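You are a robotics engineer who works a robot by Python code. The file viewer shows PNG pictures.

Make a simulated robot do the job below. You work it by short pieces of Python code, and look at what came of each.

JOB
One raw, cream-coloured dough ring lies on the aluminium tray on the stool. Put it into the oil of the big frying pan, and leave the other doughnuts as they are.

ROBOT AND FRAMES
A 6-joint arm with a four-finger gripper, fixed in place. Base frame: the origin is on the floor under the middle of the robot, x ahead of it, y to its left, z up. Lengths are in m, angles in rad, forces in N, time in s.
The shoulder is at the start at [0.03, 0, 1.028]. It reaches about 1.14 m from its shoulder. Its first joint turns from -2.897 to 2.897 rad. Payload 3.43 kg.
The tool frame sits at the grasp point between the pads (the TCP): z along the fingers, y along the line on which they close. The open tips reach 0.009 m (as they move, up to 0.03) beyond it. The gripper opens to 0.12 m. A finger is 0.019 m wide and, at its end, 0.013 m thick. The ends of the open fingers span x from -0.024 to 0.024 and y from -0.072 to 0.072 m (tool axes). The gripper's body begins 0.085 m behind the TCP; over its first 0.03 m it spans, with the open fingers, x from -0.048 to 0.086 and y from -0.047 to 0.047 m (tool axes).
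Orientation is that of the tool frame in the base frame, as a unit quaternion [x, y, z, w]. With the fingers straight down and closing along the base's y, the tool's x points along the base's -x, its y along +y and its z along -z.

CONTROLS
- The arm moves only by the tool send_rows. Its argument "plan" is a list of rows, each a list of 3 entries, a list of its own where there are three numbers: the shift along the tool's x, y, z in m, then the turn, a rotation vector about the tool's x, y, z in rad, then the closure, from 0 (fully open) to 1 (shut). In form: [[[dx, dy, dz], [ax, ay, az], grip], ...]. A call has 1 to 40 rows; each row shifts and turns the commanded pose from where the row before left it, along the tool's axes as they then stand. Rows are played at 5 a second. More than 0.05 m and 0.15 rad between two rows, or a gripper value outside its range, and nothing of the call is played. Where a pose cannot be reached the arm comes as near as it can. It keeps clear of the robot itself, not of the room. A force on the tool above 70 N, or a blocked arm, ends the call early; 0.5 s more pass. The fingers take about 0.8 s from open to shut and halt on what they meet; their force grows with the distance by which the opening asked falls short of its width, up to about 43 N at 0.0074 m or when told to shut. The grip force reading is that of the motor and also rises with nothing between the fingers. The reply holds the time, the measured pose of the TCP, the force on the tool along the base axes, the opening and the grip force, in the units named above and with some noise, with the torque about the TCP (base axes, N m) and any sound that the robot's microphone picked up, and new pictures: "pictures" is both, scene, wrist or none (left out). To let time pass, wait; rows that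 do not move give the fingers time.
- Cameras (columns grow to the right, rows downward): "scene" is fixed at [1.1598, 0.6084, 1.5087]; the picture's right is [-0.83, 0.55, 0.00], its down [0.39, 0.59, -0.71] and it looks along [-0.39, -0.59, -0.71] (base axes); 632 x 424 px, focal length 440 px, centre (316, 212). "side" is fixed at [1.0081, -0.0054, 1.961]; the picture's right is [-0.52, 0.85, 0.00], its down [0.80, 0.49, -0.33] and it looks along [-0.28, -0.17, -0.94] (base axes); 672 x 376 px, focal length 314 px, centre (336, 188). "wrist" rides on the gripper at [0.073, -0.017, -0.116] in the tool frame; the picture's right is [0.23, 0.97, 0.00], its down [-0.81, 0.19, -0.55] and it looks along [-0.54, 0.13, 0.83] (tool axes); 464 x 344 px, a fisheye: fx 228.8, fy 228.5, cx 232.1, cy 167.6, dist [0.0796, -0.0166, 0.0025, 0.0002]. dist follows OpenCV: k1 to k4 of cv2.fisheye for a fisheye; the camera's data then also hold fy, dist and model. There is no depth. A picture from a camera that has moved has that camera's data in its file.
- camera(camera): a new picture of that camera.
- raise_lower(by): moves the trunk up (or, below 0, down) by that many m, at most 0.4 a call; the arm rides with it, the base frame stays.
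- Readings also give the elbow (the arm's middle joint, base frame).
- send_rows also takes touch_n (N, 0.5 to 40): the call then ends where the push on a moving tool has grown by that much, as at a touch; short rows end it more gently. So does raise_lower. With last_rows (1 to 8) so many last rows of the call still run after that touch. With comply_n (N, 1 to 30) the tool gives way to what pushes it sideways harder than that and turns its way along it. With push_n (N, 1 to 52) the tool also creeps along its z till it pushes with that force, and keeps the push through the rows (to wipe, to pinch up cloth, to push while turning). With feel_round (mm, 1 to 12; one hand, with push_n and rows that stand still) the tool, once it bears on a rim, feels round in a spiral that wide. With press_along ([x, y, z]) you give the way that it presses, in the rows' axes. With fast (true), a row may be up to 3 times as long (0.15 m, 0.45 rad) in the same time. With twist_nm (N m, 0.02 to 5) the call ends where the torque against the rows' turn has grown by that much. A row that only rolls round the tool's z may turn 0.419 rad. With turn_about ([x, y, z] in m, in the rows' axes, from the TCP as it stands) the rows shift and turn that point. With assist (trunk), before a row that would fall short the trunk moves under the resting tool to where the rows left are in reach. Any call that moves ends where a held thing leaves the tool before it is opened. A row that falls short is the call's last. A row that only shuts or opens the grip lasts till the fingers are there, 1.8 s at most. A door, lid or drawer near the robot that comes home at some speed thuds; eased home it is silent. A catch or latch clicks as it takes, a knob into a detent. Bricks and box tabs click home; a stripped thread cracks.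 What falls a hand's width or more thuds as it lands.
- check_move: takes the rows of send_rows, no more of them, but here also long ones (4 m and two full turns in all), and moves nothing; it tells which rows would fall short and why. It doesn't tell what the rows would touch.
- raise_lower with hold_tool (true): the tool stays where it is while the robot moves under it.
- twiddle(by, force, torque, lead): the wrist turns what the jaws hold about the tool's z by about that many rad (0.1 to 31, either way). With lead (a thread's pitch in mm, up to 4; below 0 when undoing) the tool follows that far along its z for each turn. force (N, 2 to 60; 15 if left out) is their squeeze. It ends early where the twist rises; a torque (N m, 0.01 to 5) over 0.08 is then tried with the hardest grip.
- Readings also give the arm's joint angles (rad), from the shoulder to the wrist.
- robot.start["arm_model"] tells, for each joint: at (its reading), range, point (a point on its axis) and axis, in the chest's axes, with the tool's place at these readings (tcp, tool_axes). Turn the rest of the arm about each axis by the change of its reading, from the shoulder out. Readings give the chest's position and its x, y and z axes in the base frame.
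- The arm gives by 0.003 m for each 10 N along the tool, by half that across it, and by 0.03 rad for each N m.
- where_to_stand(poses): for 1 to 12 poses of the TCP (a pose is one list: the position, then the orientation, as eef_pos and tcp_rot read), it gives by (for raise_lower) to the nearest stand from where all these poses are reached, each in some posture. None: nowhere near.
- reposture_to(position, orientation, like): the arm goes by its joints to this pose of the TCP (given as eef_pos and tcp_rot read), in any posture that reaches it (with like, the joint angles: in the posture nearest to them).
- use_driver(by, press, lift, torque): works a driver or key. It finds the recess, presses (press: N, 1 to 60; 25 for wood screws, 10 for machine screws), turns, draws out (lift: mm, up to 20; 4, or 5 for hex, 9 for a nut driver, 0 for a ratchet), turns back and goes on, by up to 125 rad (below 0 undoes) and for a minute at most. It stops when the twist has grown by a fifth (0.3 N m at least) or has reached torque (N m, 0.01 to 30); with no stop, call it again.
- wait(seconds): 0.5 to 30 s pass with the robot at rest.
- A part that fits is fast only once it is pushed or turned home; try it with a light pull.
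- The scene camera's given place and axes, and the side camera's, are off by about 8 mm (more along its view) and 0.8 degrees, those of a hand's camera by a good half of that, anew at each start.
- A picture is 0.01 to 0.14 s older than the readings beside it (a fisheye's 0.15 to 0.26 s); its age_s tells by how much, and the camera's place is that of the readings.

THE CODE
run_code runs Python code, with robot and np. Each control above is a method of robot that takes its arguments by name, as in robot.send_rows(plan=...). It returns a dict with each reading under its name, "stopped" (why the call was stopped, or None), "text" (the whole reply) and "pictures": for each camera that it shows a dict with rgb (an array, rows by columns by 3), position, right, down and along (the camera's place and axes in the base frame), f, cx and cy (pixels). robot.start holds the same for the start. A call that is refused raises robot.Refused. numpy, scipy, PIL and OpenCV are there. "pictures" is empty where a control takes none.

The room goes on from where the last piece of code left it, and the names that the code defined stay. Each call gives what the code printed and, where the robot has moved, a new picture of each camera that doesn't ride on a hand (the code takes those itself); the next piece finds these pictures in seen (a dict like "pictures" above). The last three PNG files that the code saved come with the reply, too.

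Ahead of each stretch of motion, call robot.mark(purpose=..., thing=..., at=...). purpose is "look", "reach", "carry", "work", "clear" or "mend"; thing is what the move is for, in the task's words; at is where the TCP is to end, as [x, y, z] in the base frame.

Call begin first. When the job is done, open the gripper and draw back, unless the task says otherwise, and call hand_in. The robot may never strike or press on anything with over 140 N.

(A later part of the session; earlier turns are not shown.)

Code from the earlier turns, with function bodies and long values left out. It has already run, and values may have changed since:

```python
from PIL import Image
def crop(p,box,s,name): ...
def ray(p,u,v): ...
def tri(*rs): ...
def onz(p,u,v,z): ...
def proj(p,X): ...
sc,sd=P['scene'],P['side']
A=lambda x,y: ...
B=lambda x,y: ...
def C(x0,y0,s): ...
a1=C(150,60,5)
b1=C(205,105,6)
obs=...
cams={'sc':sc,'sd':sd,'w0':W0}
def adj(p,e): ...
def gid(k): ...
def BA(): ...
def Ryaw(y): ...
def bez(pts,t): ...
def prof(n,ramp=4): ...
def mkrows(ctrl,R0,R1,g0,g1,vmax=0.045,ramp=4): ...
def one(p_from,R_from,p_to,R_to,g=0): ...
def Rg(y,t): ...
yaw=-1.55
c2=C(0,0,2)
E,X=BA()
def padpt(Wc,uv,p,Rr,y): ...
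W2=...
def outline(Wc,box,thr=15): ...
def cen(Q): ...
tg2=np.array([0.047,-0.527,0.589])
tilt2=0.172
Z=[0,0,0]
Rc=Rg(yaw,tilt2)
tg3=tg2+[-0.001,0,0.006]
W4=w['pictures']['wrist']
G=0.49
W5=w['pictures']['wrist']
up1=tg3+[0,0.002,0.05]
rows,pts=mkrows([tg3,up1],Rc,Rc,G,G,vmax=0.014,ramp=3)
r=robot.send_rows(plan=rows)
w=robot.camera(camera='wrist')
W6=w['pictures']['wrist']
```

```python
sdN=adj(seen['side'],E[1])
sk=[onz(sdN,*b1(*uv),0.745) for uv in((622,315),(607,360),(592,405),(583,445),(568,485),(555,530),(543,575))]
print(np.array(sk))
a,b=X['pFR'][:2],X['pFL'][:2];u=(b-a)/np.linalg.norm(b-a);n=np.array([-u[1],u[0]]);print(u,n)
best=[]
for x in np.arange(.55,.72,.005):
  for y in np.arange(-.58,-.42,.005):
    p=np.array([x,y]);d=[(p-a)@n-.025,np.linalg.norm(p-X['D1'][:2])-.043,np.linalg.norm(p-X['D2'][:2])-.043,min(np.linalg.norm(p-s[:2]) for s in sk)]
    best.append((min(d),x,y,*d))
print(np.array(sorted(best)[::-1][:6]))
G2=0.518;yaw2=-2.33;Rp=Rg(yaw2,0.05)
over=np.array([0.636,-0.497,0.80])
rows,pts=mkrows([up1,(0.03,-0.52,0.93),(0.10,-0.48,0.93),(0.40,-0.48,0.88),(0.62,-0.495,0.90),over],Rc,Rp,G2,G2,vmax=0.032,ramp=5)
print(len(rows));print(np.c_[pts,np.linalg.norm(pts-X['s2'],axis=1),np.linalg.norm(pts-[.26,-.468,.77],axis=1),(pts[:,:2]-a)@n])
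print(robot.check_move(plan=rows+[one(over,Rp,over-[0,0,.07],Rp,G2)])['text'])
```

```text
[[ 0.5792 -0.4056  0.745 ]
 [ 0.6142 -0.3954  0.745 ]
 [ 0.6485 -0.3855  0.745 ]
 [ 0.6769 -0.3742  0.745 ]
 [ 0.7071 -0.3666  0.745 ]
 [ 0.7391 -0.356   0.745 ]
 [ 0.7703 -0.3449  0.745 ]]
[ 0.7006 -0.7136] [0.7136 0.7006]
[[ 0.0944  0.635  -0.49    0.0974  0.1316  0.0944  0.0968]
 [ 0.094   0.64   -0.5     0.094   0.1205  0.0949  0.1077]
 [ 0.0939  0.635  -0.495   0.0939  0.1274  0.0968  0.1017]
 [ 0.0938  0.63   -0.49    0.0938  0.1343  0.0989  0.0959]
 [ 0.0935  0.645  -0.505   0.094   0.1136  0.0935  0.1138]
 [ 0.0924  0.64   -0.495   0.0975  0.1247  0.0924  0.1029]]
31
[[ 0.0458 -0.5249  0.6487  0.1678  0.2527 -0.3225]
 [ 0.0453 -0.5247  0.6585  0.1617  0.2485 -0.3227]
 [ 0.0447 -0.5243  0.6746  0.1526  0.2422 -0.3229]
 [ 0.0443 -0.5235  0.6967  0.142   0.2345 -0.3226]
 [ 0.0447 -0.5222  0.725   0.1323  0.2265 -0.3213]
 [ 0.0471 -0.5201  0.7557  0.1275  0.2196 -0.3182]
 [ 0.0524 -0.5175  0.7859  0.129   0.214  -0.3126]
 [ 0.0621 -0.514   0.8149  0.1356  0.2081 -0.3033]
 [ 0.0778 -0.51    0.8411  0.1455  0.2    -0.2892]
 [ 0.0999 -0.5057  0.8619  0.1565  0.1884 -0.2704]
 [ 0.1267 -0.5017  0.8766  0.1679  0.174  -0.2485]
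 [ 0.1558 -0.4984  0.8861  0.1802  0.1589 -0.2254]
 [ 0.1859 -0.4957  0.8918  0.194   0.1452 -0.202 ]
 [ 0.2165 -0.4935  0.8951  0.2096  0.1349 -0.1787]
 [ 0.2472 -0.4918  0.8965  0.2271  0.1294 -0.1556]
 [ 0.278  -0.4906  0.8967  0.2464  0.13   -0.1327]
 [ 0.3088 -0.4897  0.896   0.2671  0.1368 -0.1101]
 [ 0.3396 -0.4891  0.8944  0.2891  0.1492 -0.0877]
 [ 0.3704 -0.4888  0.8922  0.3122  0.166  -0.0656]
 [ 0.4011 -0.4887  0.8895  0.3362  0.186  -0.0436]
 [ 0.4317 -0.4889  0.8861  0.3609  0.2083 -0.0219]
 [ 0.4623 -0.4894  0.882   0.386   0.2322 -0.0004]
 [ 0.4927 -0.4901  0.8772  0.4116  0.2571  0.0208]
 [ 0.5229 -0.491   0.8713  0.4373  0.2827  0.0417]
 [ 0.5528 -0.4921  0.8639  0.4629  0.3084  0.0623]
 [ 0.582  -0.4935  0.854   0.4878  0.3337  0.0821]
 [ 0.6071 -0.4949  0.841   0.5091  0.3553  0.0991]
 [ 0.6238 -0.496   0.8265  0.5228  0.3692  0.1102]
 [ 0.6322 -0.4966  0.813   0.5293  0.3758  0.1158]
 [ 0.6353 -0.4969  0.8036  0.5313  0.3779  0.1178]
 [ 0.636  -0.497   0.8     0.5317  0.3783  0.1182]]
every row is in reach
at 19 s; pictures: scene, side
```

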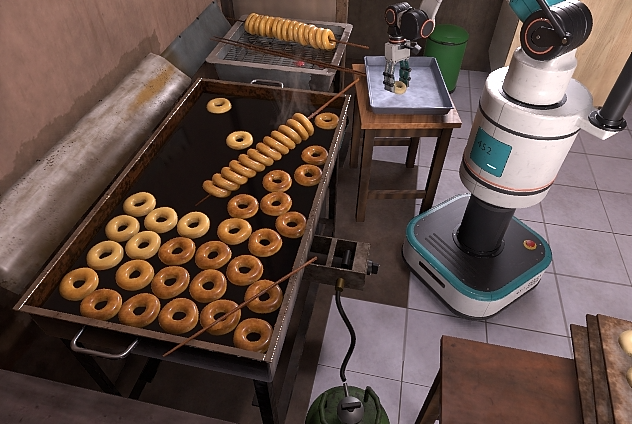

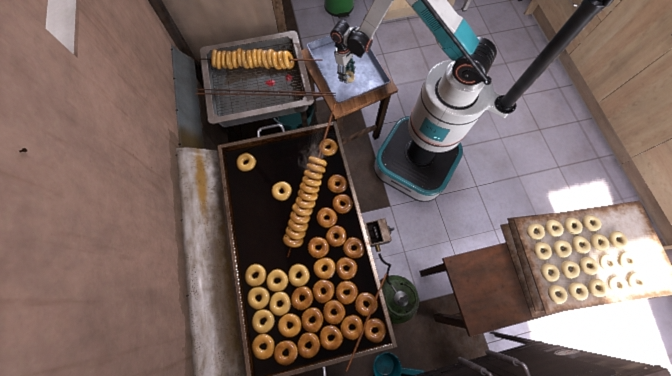

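```python
robot.mark(purpose='carry',thing='raw dough ring',at=over.tolist())
r=robot.send_rows(plan=rows);print(r['text'])
w=robot.camera(camera='wrist');W7=w['pictures']['wrist'];crop(W7,(0,0,464,344),2,'b.png')
crop(robot.camera(camera='scene')['pictures']['scene'],(200,30,340,160),7,'a.png')
```

```text
t: 25.3
eef_pos: [0.6358, -0.4983, 0.8019]
tcp_rot: [0.918, 0.396, 0.023, -0.009]
contact_force: [0.5, -0.9, -0.5]
moment: [-0.03, 0.0, -0.03]
gripper_width: 0.0566
finger_force: 1.1
joint angles: [0.705, 1.011, 0.0, 2.119, 0.052, 1.564, 1.621]
elbow: [0.297, -0.2266, 1.2464]
joints allow a turn about the tool's z of: [1.396, -4.538]
trunk travel left (down, up): [-0.014, 0.526]
chest position: [0.0039, -0.002, 1.0268]
chest axes: [[1.0, 0.0, -0.0033], [0.0, 1.0, 0.0019], [0.0033, -0.0019, 1.0]]
at 25 s; pictures: scene, side, b.png, a.png
```

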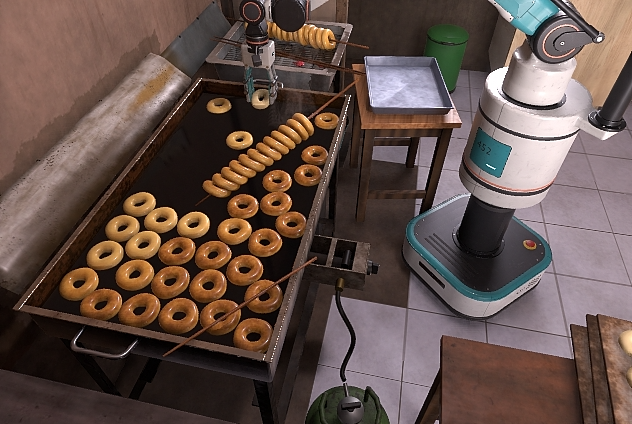

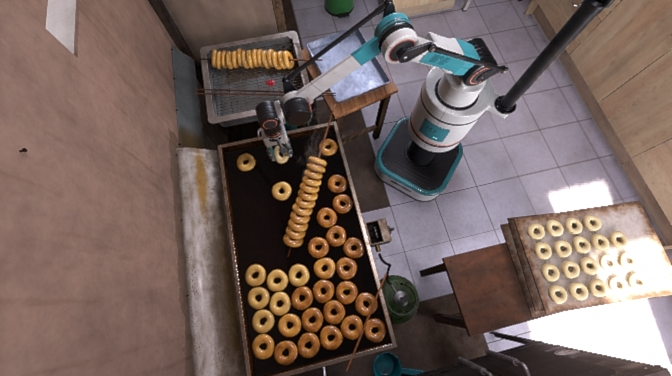

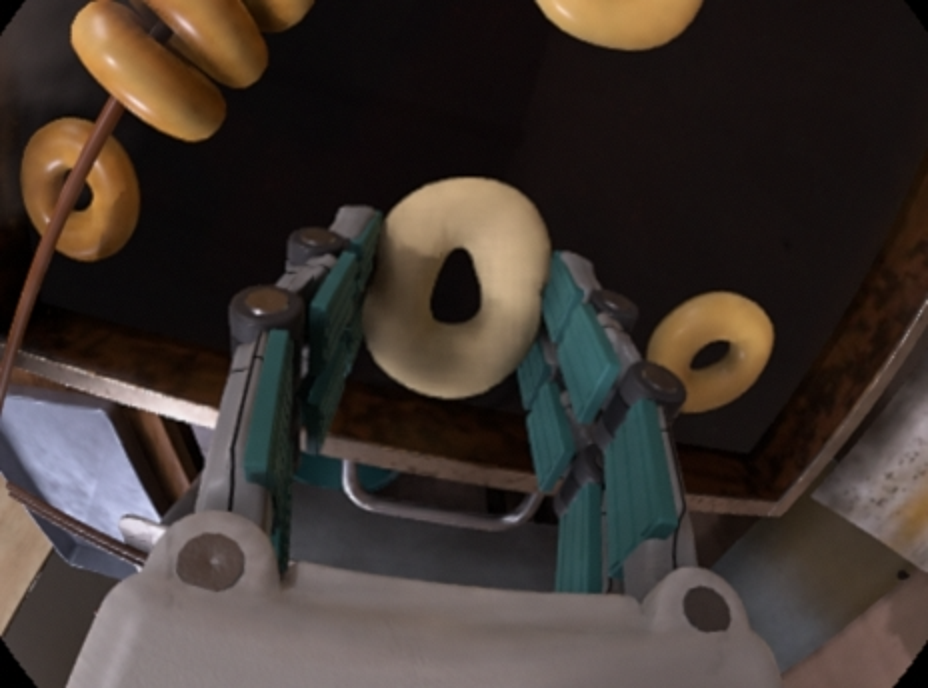

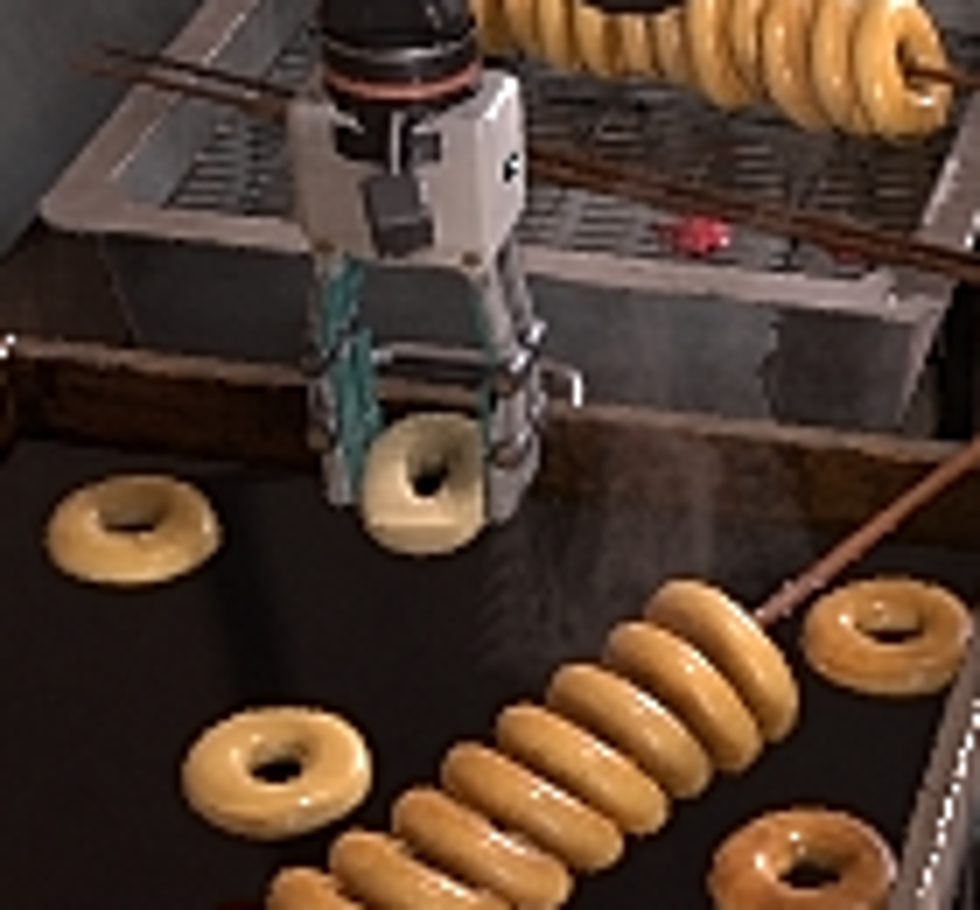

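```python
cams['w7']=W7
obs['D1']['w7']=c2(711,355);obs['D3']['w7']=c2(78,189)
obs['oil']=dict(w7=c2(750,455),sc=a1(263,163))
obs['pFL']['w7']=c2(779,517)
E,X=BA()
for k in('oil','D1','D2','D3','pFL'):print(k,X[k])
scA=adj(sc,E[0]);W7A=adj(W7,E[2])
for z in (.70,.705,.71,.715):
    print(z,[round(float((onz(W7A,*c2(*uv),z)[:2]-a)@n),4) for uv in((50,306),(225,350),(700,449),(750,455))],[round(float((onz(scA,*a1(*uv),z)[:2]-a)@n),4) for uv in((263,163),(450,185),(940,243))])
g=(255*(W7['rgb']/255.)**0.55).astype(np.uint8);Image.fromarray(g).resize((928,688),Image.BICUBIC).save('b.png')
g=(255*(sc['rgb']/255.)**0.55).astype(np.uint8);Image.fromarray(g).crop((150,60,370,160)).resize((1100,500),Image.BICUBIC).save('a.png')
```

```text
cost 21.541604508960557 235 zD 0.7170865506293832
[[-0.0007  0.001   0.0142 -0.0069 -0.0037 -0.0066]
 [ 0.001  -0.0028 -0.0056  0.0008  0.0028  0.0004]
 [ 0.0033  0.001   0.0008  0.0005 -0.0003 -0.0004]]
oil [ 0.7409 -0.7435  0.7147]
D1 [ 0.729  -0.6317  0.7178]
D2 [ 0.7566 -0.4252  0.717 ]
D3 [ 0.4816 -0.3663  0.7186]
pFL [ 0.7381 -0.7565  0.7639]
0.7 [0.0042, 0.007, 0.007, 0.0089] [-0.003, -0.0036, -0.0047]
0.705 [0.0082, 0.011, 0.0109, 0.0128] [0.0049, 0.0043, 0.0032]
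0.71 [0.0122, 0.0149, 0.0148, 0.0167] [0.0128, 0.0122, 0.0111]
0.715 [0.0162, 0.0188, 0.0188, 0.0206] [0.0207, 0.0201, 0.019]
at 25 s; pictures: b.png, a.png
```

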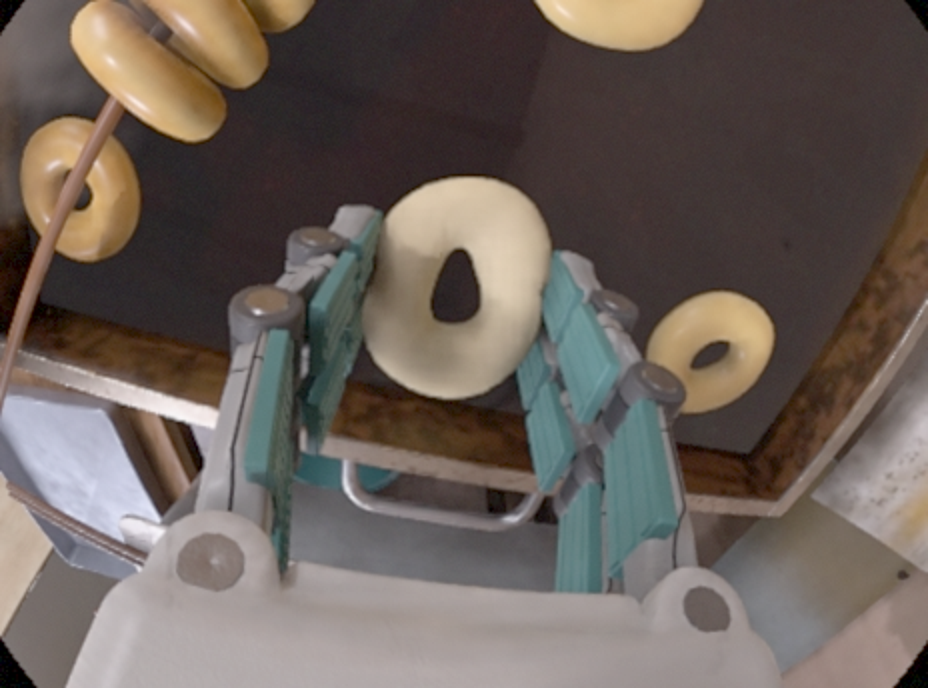

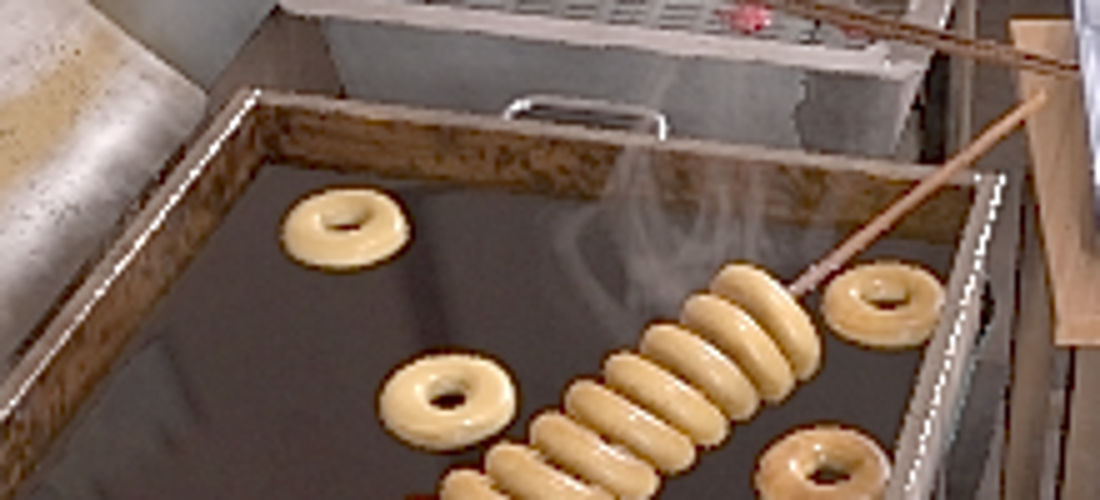

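```python
rel=np.array([0.636,-0.495,0.750])
rows,pts=mkrows([over,rel],Rp,Rp,G2,G2,vmax=0.013,ramp=3)
robot.mark(purpose='carry',thing='raw dough ring',at=rel.tolist())
r=robot.send_rows(plan=rows);print(r['text'])
w=robot.camera(camera='wrist');W8=w['pictures']['wrist']
s8=robot.camera(camera='scene')['pictures']['scene']
if r['stopped'] is None:
    robot.mark(purpose='clear',thing='raw dough ring',at=rel.tolist())
    r=robot.send_rows(plan=[[Z,Z,0.40],[Z,Z,0.26]]);print(r['text'])
W9=robot.camera(camera='wrist')['pictures']['wrist'];s9=robot.camera(camera='scene')['pictures']['scene']
Image.fromarray(np.hstack([W8['rgb'],W9['rgb']])).resize((1392,516),Image.BICUBIC).save('b.png')
Image.fromarray(np.hstack([s['rgb'][60:160,205:320] for s in(s8,s9)])).resize((1380,600),Image.BICUBIC).save('a.png')
```

```text
t: 27.1
eef_pos: [0.6361, -0.496, 0.7519]
tcp_rot: [0.918, 0.396, 0.024, -0.01]
contact_force: [0.0, -0.4, -0.6]
moment: [0.0, 0.01, 0.0]
gripper_width: 0.0566
finger_force: 0.7
joint angles: [0.703, 1.082, 0.0, 2.196, 0.052, 1.564, 1.623]
elbow: [0.3089, -0.2382, 1.2234]
joints allow a turn about the tool's z of: [1.396, -4.538]
trunk travel left (down, up): [-0.014, 0.526]
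chest position: [0.004, -0.0021, 1.0268]
chest axes: [[1.0, 0.0, -0.0034], [0.0, 1.0, 0.002], [0.0034, -0.002, 1.0]]
t: 28.0
eef_pos: [0.6366, -0.4956, 0.7522]
tcp_rot: [0.918, 0.396, 0.023, -0.011]
contact_force: [0.1, 0.0, -0.6]
mean force: [-0.08, 0.24, 0.24]
moment: [0.01, -0.04, -0.01]
gripper_width: 0.089
finger_force: 0.1
joint angles: [0.703, 1.084, 0.0, 2.194, 0.052, 1.567, 1.623]
elbow: [0.3124, -0.2372, 1.2188]
joints allow a turn about the tool's z of: [1.396, -4.538]
trunk travel left (down, up): [-0.014, 0.526]
chest position: [0.004, -0.002, 1.0268]
chest axes: [[1.0, 0.0, -0.0034], [0.0, 1.0, 0.002], [0.0034, -0.002, 1.0]]
at 28 s; pictures: scene, side, b.png, a.png
```

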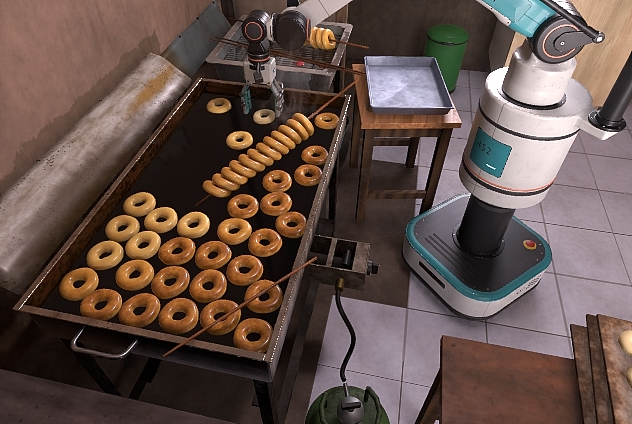

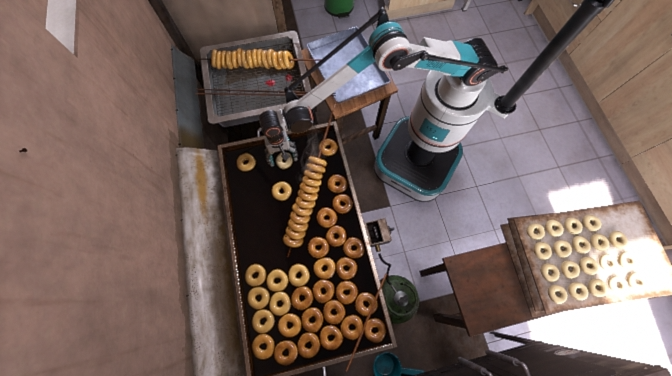

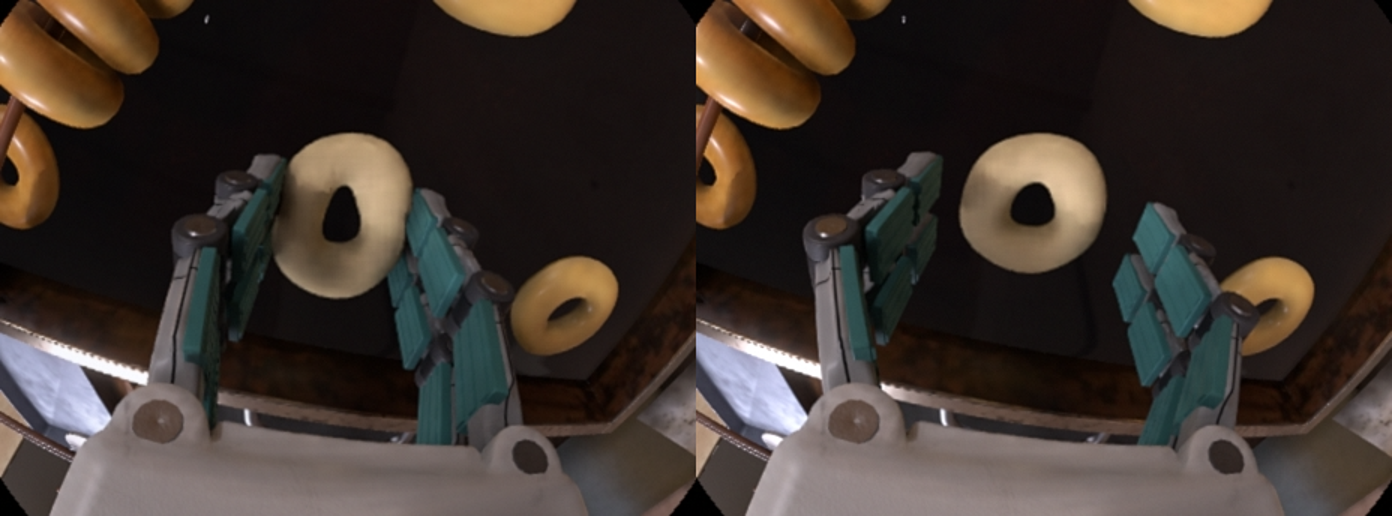

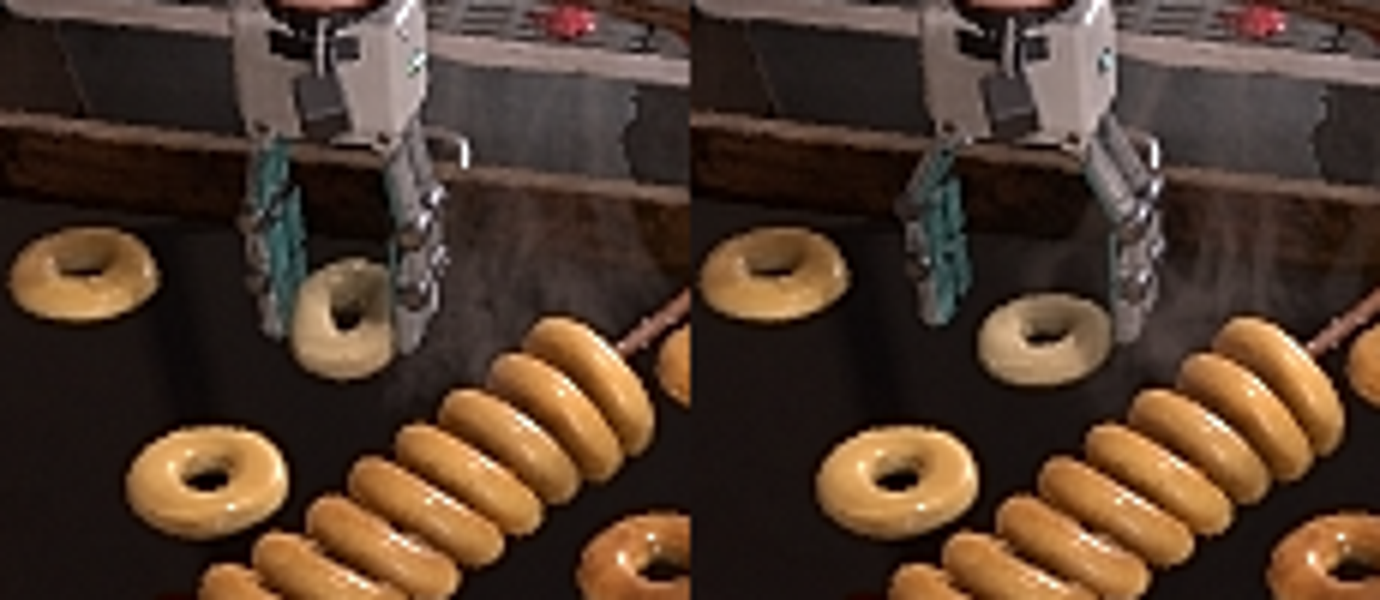

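```python
end=np.array([0.50,-0.385,0.94])
rows,pts=mkrows([rel,(0.636,-0.495,0.88),end],Rp,Rp,0.26,0.0,vmax=0.04,ramp=3)
c=robot.check_move(plan=rows)['text'];print(len(rows),c);print(pts)
if c.startswith('every'):
    robot.mark(purpose='clear',thing='raw dough ring',at=end.tolist())
    r=robot.send_rows(plan=rows);print(r['text'])
    sE=robot.camera(camera='scene')['pictures']['scene'];dE=robot.camera(camera='side')['pictures']['side']
    Image.fromarray(np.hstack([s['rgb'][20:376,190:420] for s in(sd,dE)])).resize((1150,890),Image.BICUBIC).save('a.png')
    Image.fromarray(np.clip(np.abs(sE['rgb'].astype(int)-sc['rgb'])*3,0,255).astype(np.uint8)).save('b.png')
    crop(robot.camera(camera='wrist')['pictures']['wrist'],(0,0,464,344),2,'c.png')
```

```text
10 every row is in reach
[[ 0.6359 -0.4949  0.7577]
 [ 0.6343 -0.4936  0.7782]
 [ 0.6276 -0.4882  0.8104]
 [ 0.6134 -0.4768  0.8443]
 [ 0.5937 -0.4608  0.8732]
 [ 0.5702 -0.4418  0.897 ]
 [ 0.5443 -0.4208  0.9163]
 [ 0.5206 -0.4017  0.9301]
 [ 0.5057 -0.3896  0.9374]
 [ 0.5    -0.385   0.94  ]]
t: 30.5
eef_pos: [0.5008, -0.387, 0.94]
tcp_rot: [0.919, 0.393, 0.025, -0.009]
contact_force: [-0.3, 1.3, 0.8]
moment: [-0.04, 0.01, 0.03]
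gripper_width: 0.1193
finger_force: 0.1
joint angles: [0.71, 0.463, 0.0, 2.161, 0.052, 1.562, 1.623]
elbow: [0.1707, -0.1211, 1.3968]
joints allow a turn about the tool's z of: [1.396, -4.538]
trunk travel left (down, up): [-0.014, 0.526]
chest position: [0.0017, -0.0008, 1.0269]
chest axes: [[1.0, 0.0, -0.0023], [0.0, 1.0, 0.001], [0.0023, -0.001, 1.0]]
at 30 s; pictures: scene, side, a.png, b.png, c.png
```

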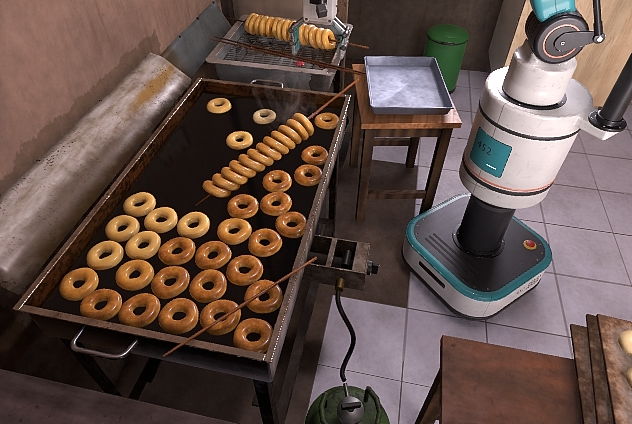

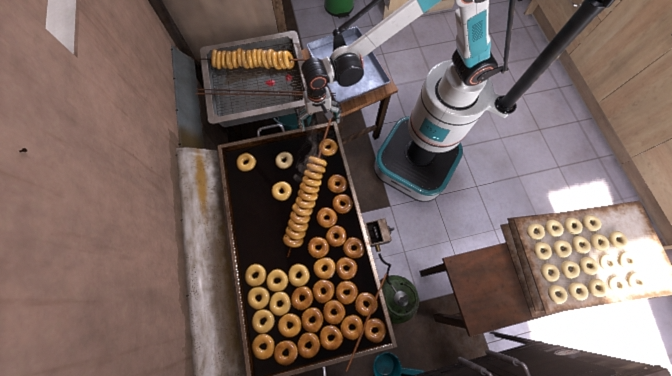

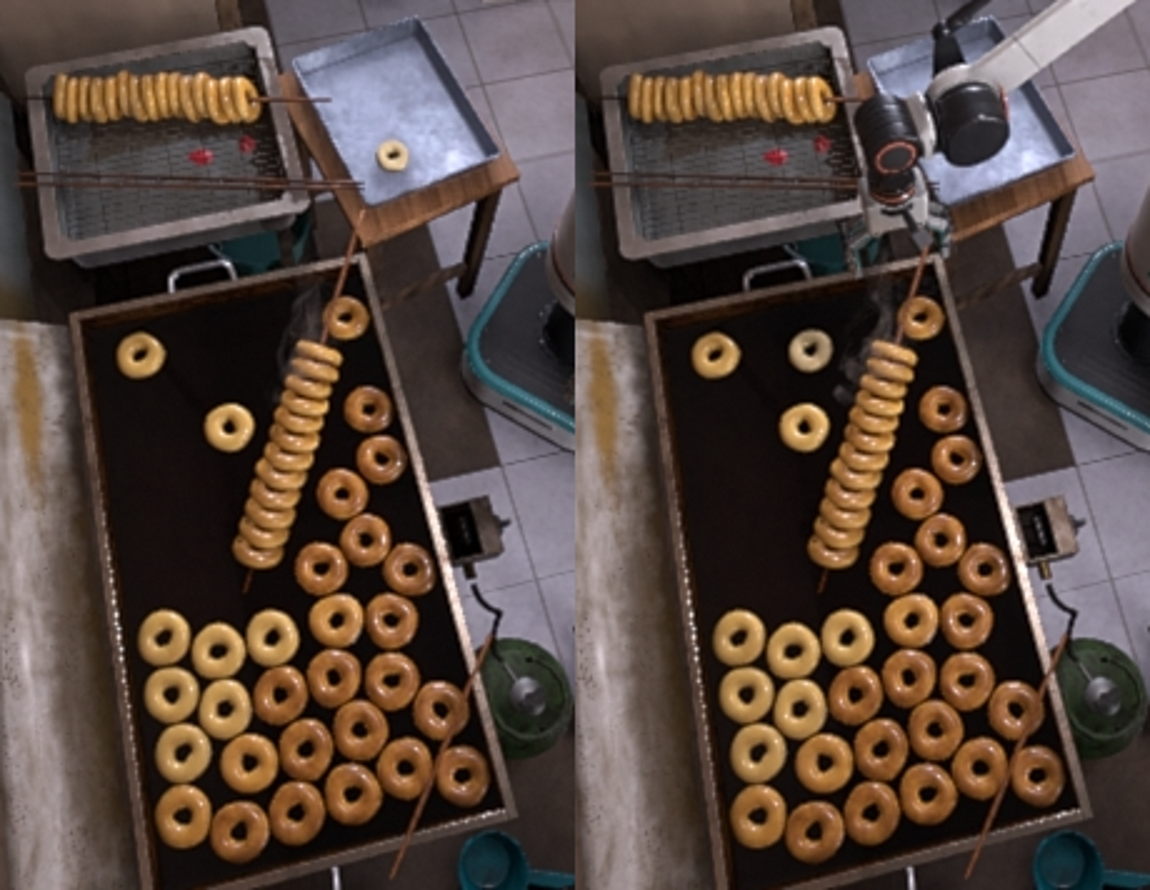

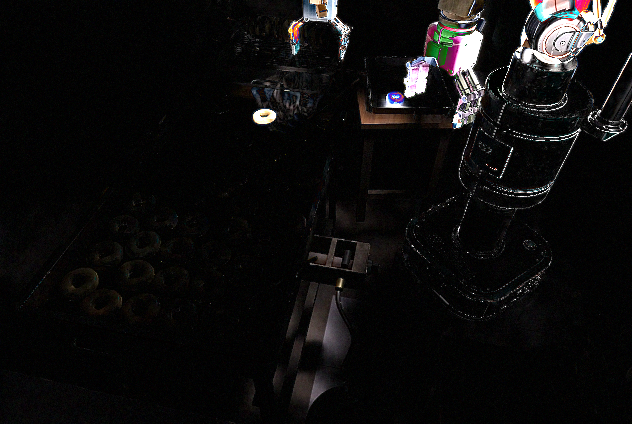

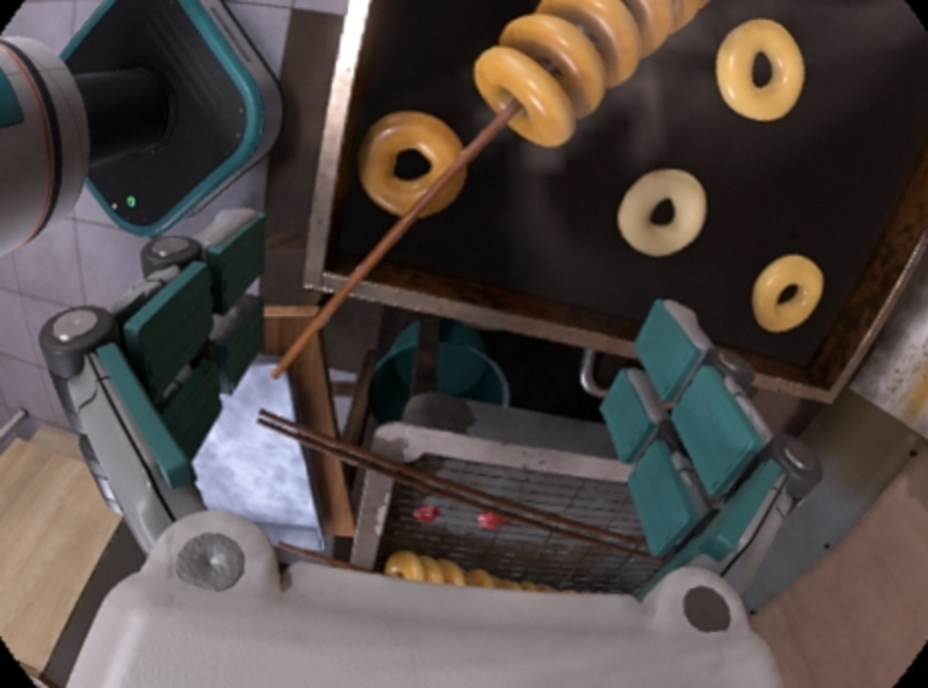

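Request:
hand_in()

```text
Handed in.
```

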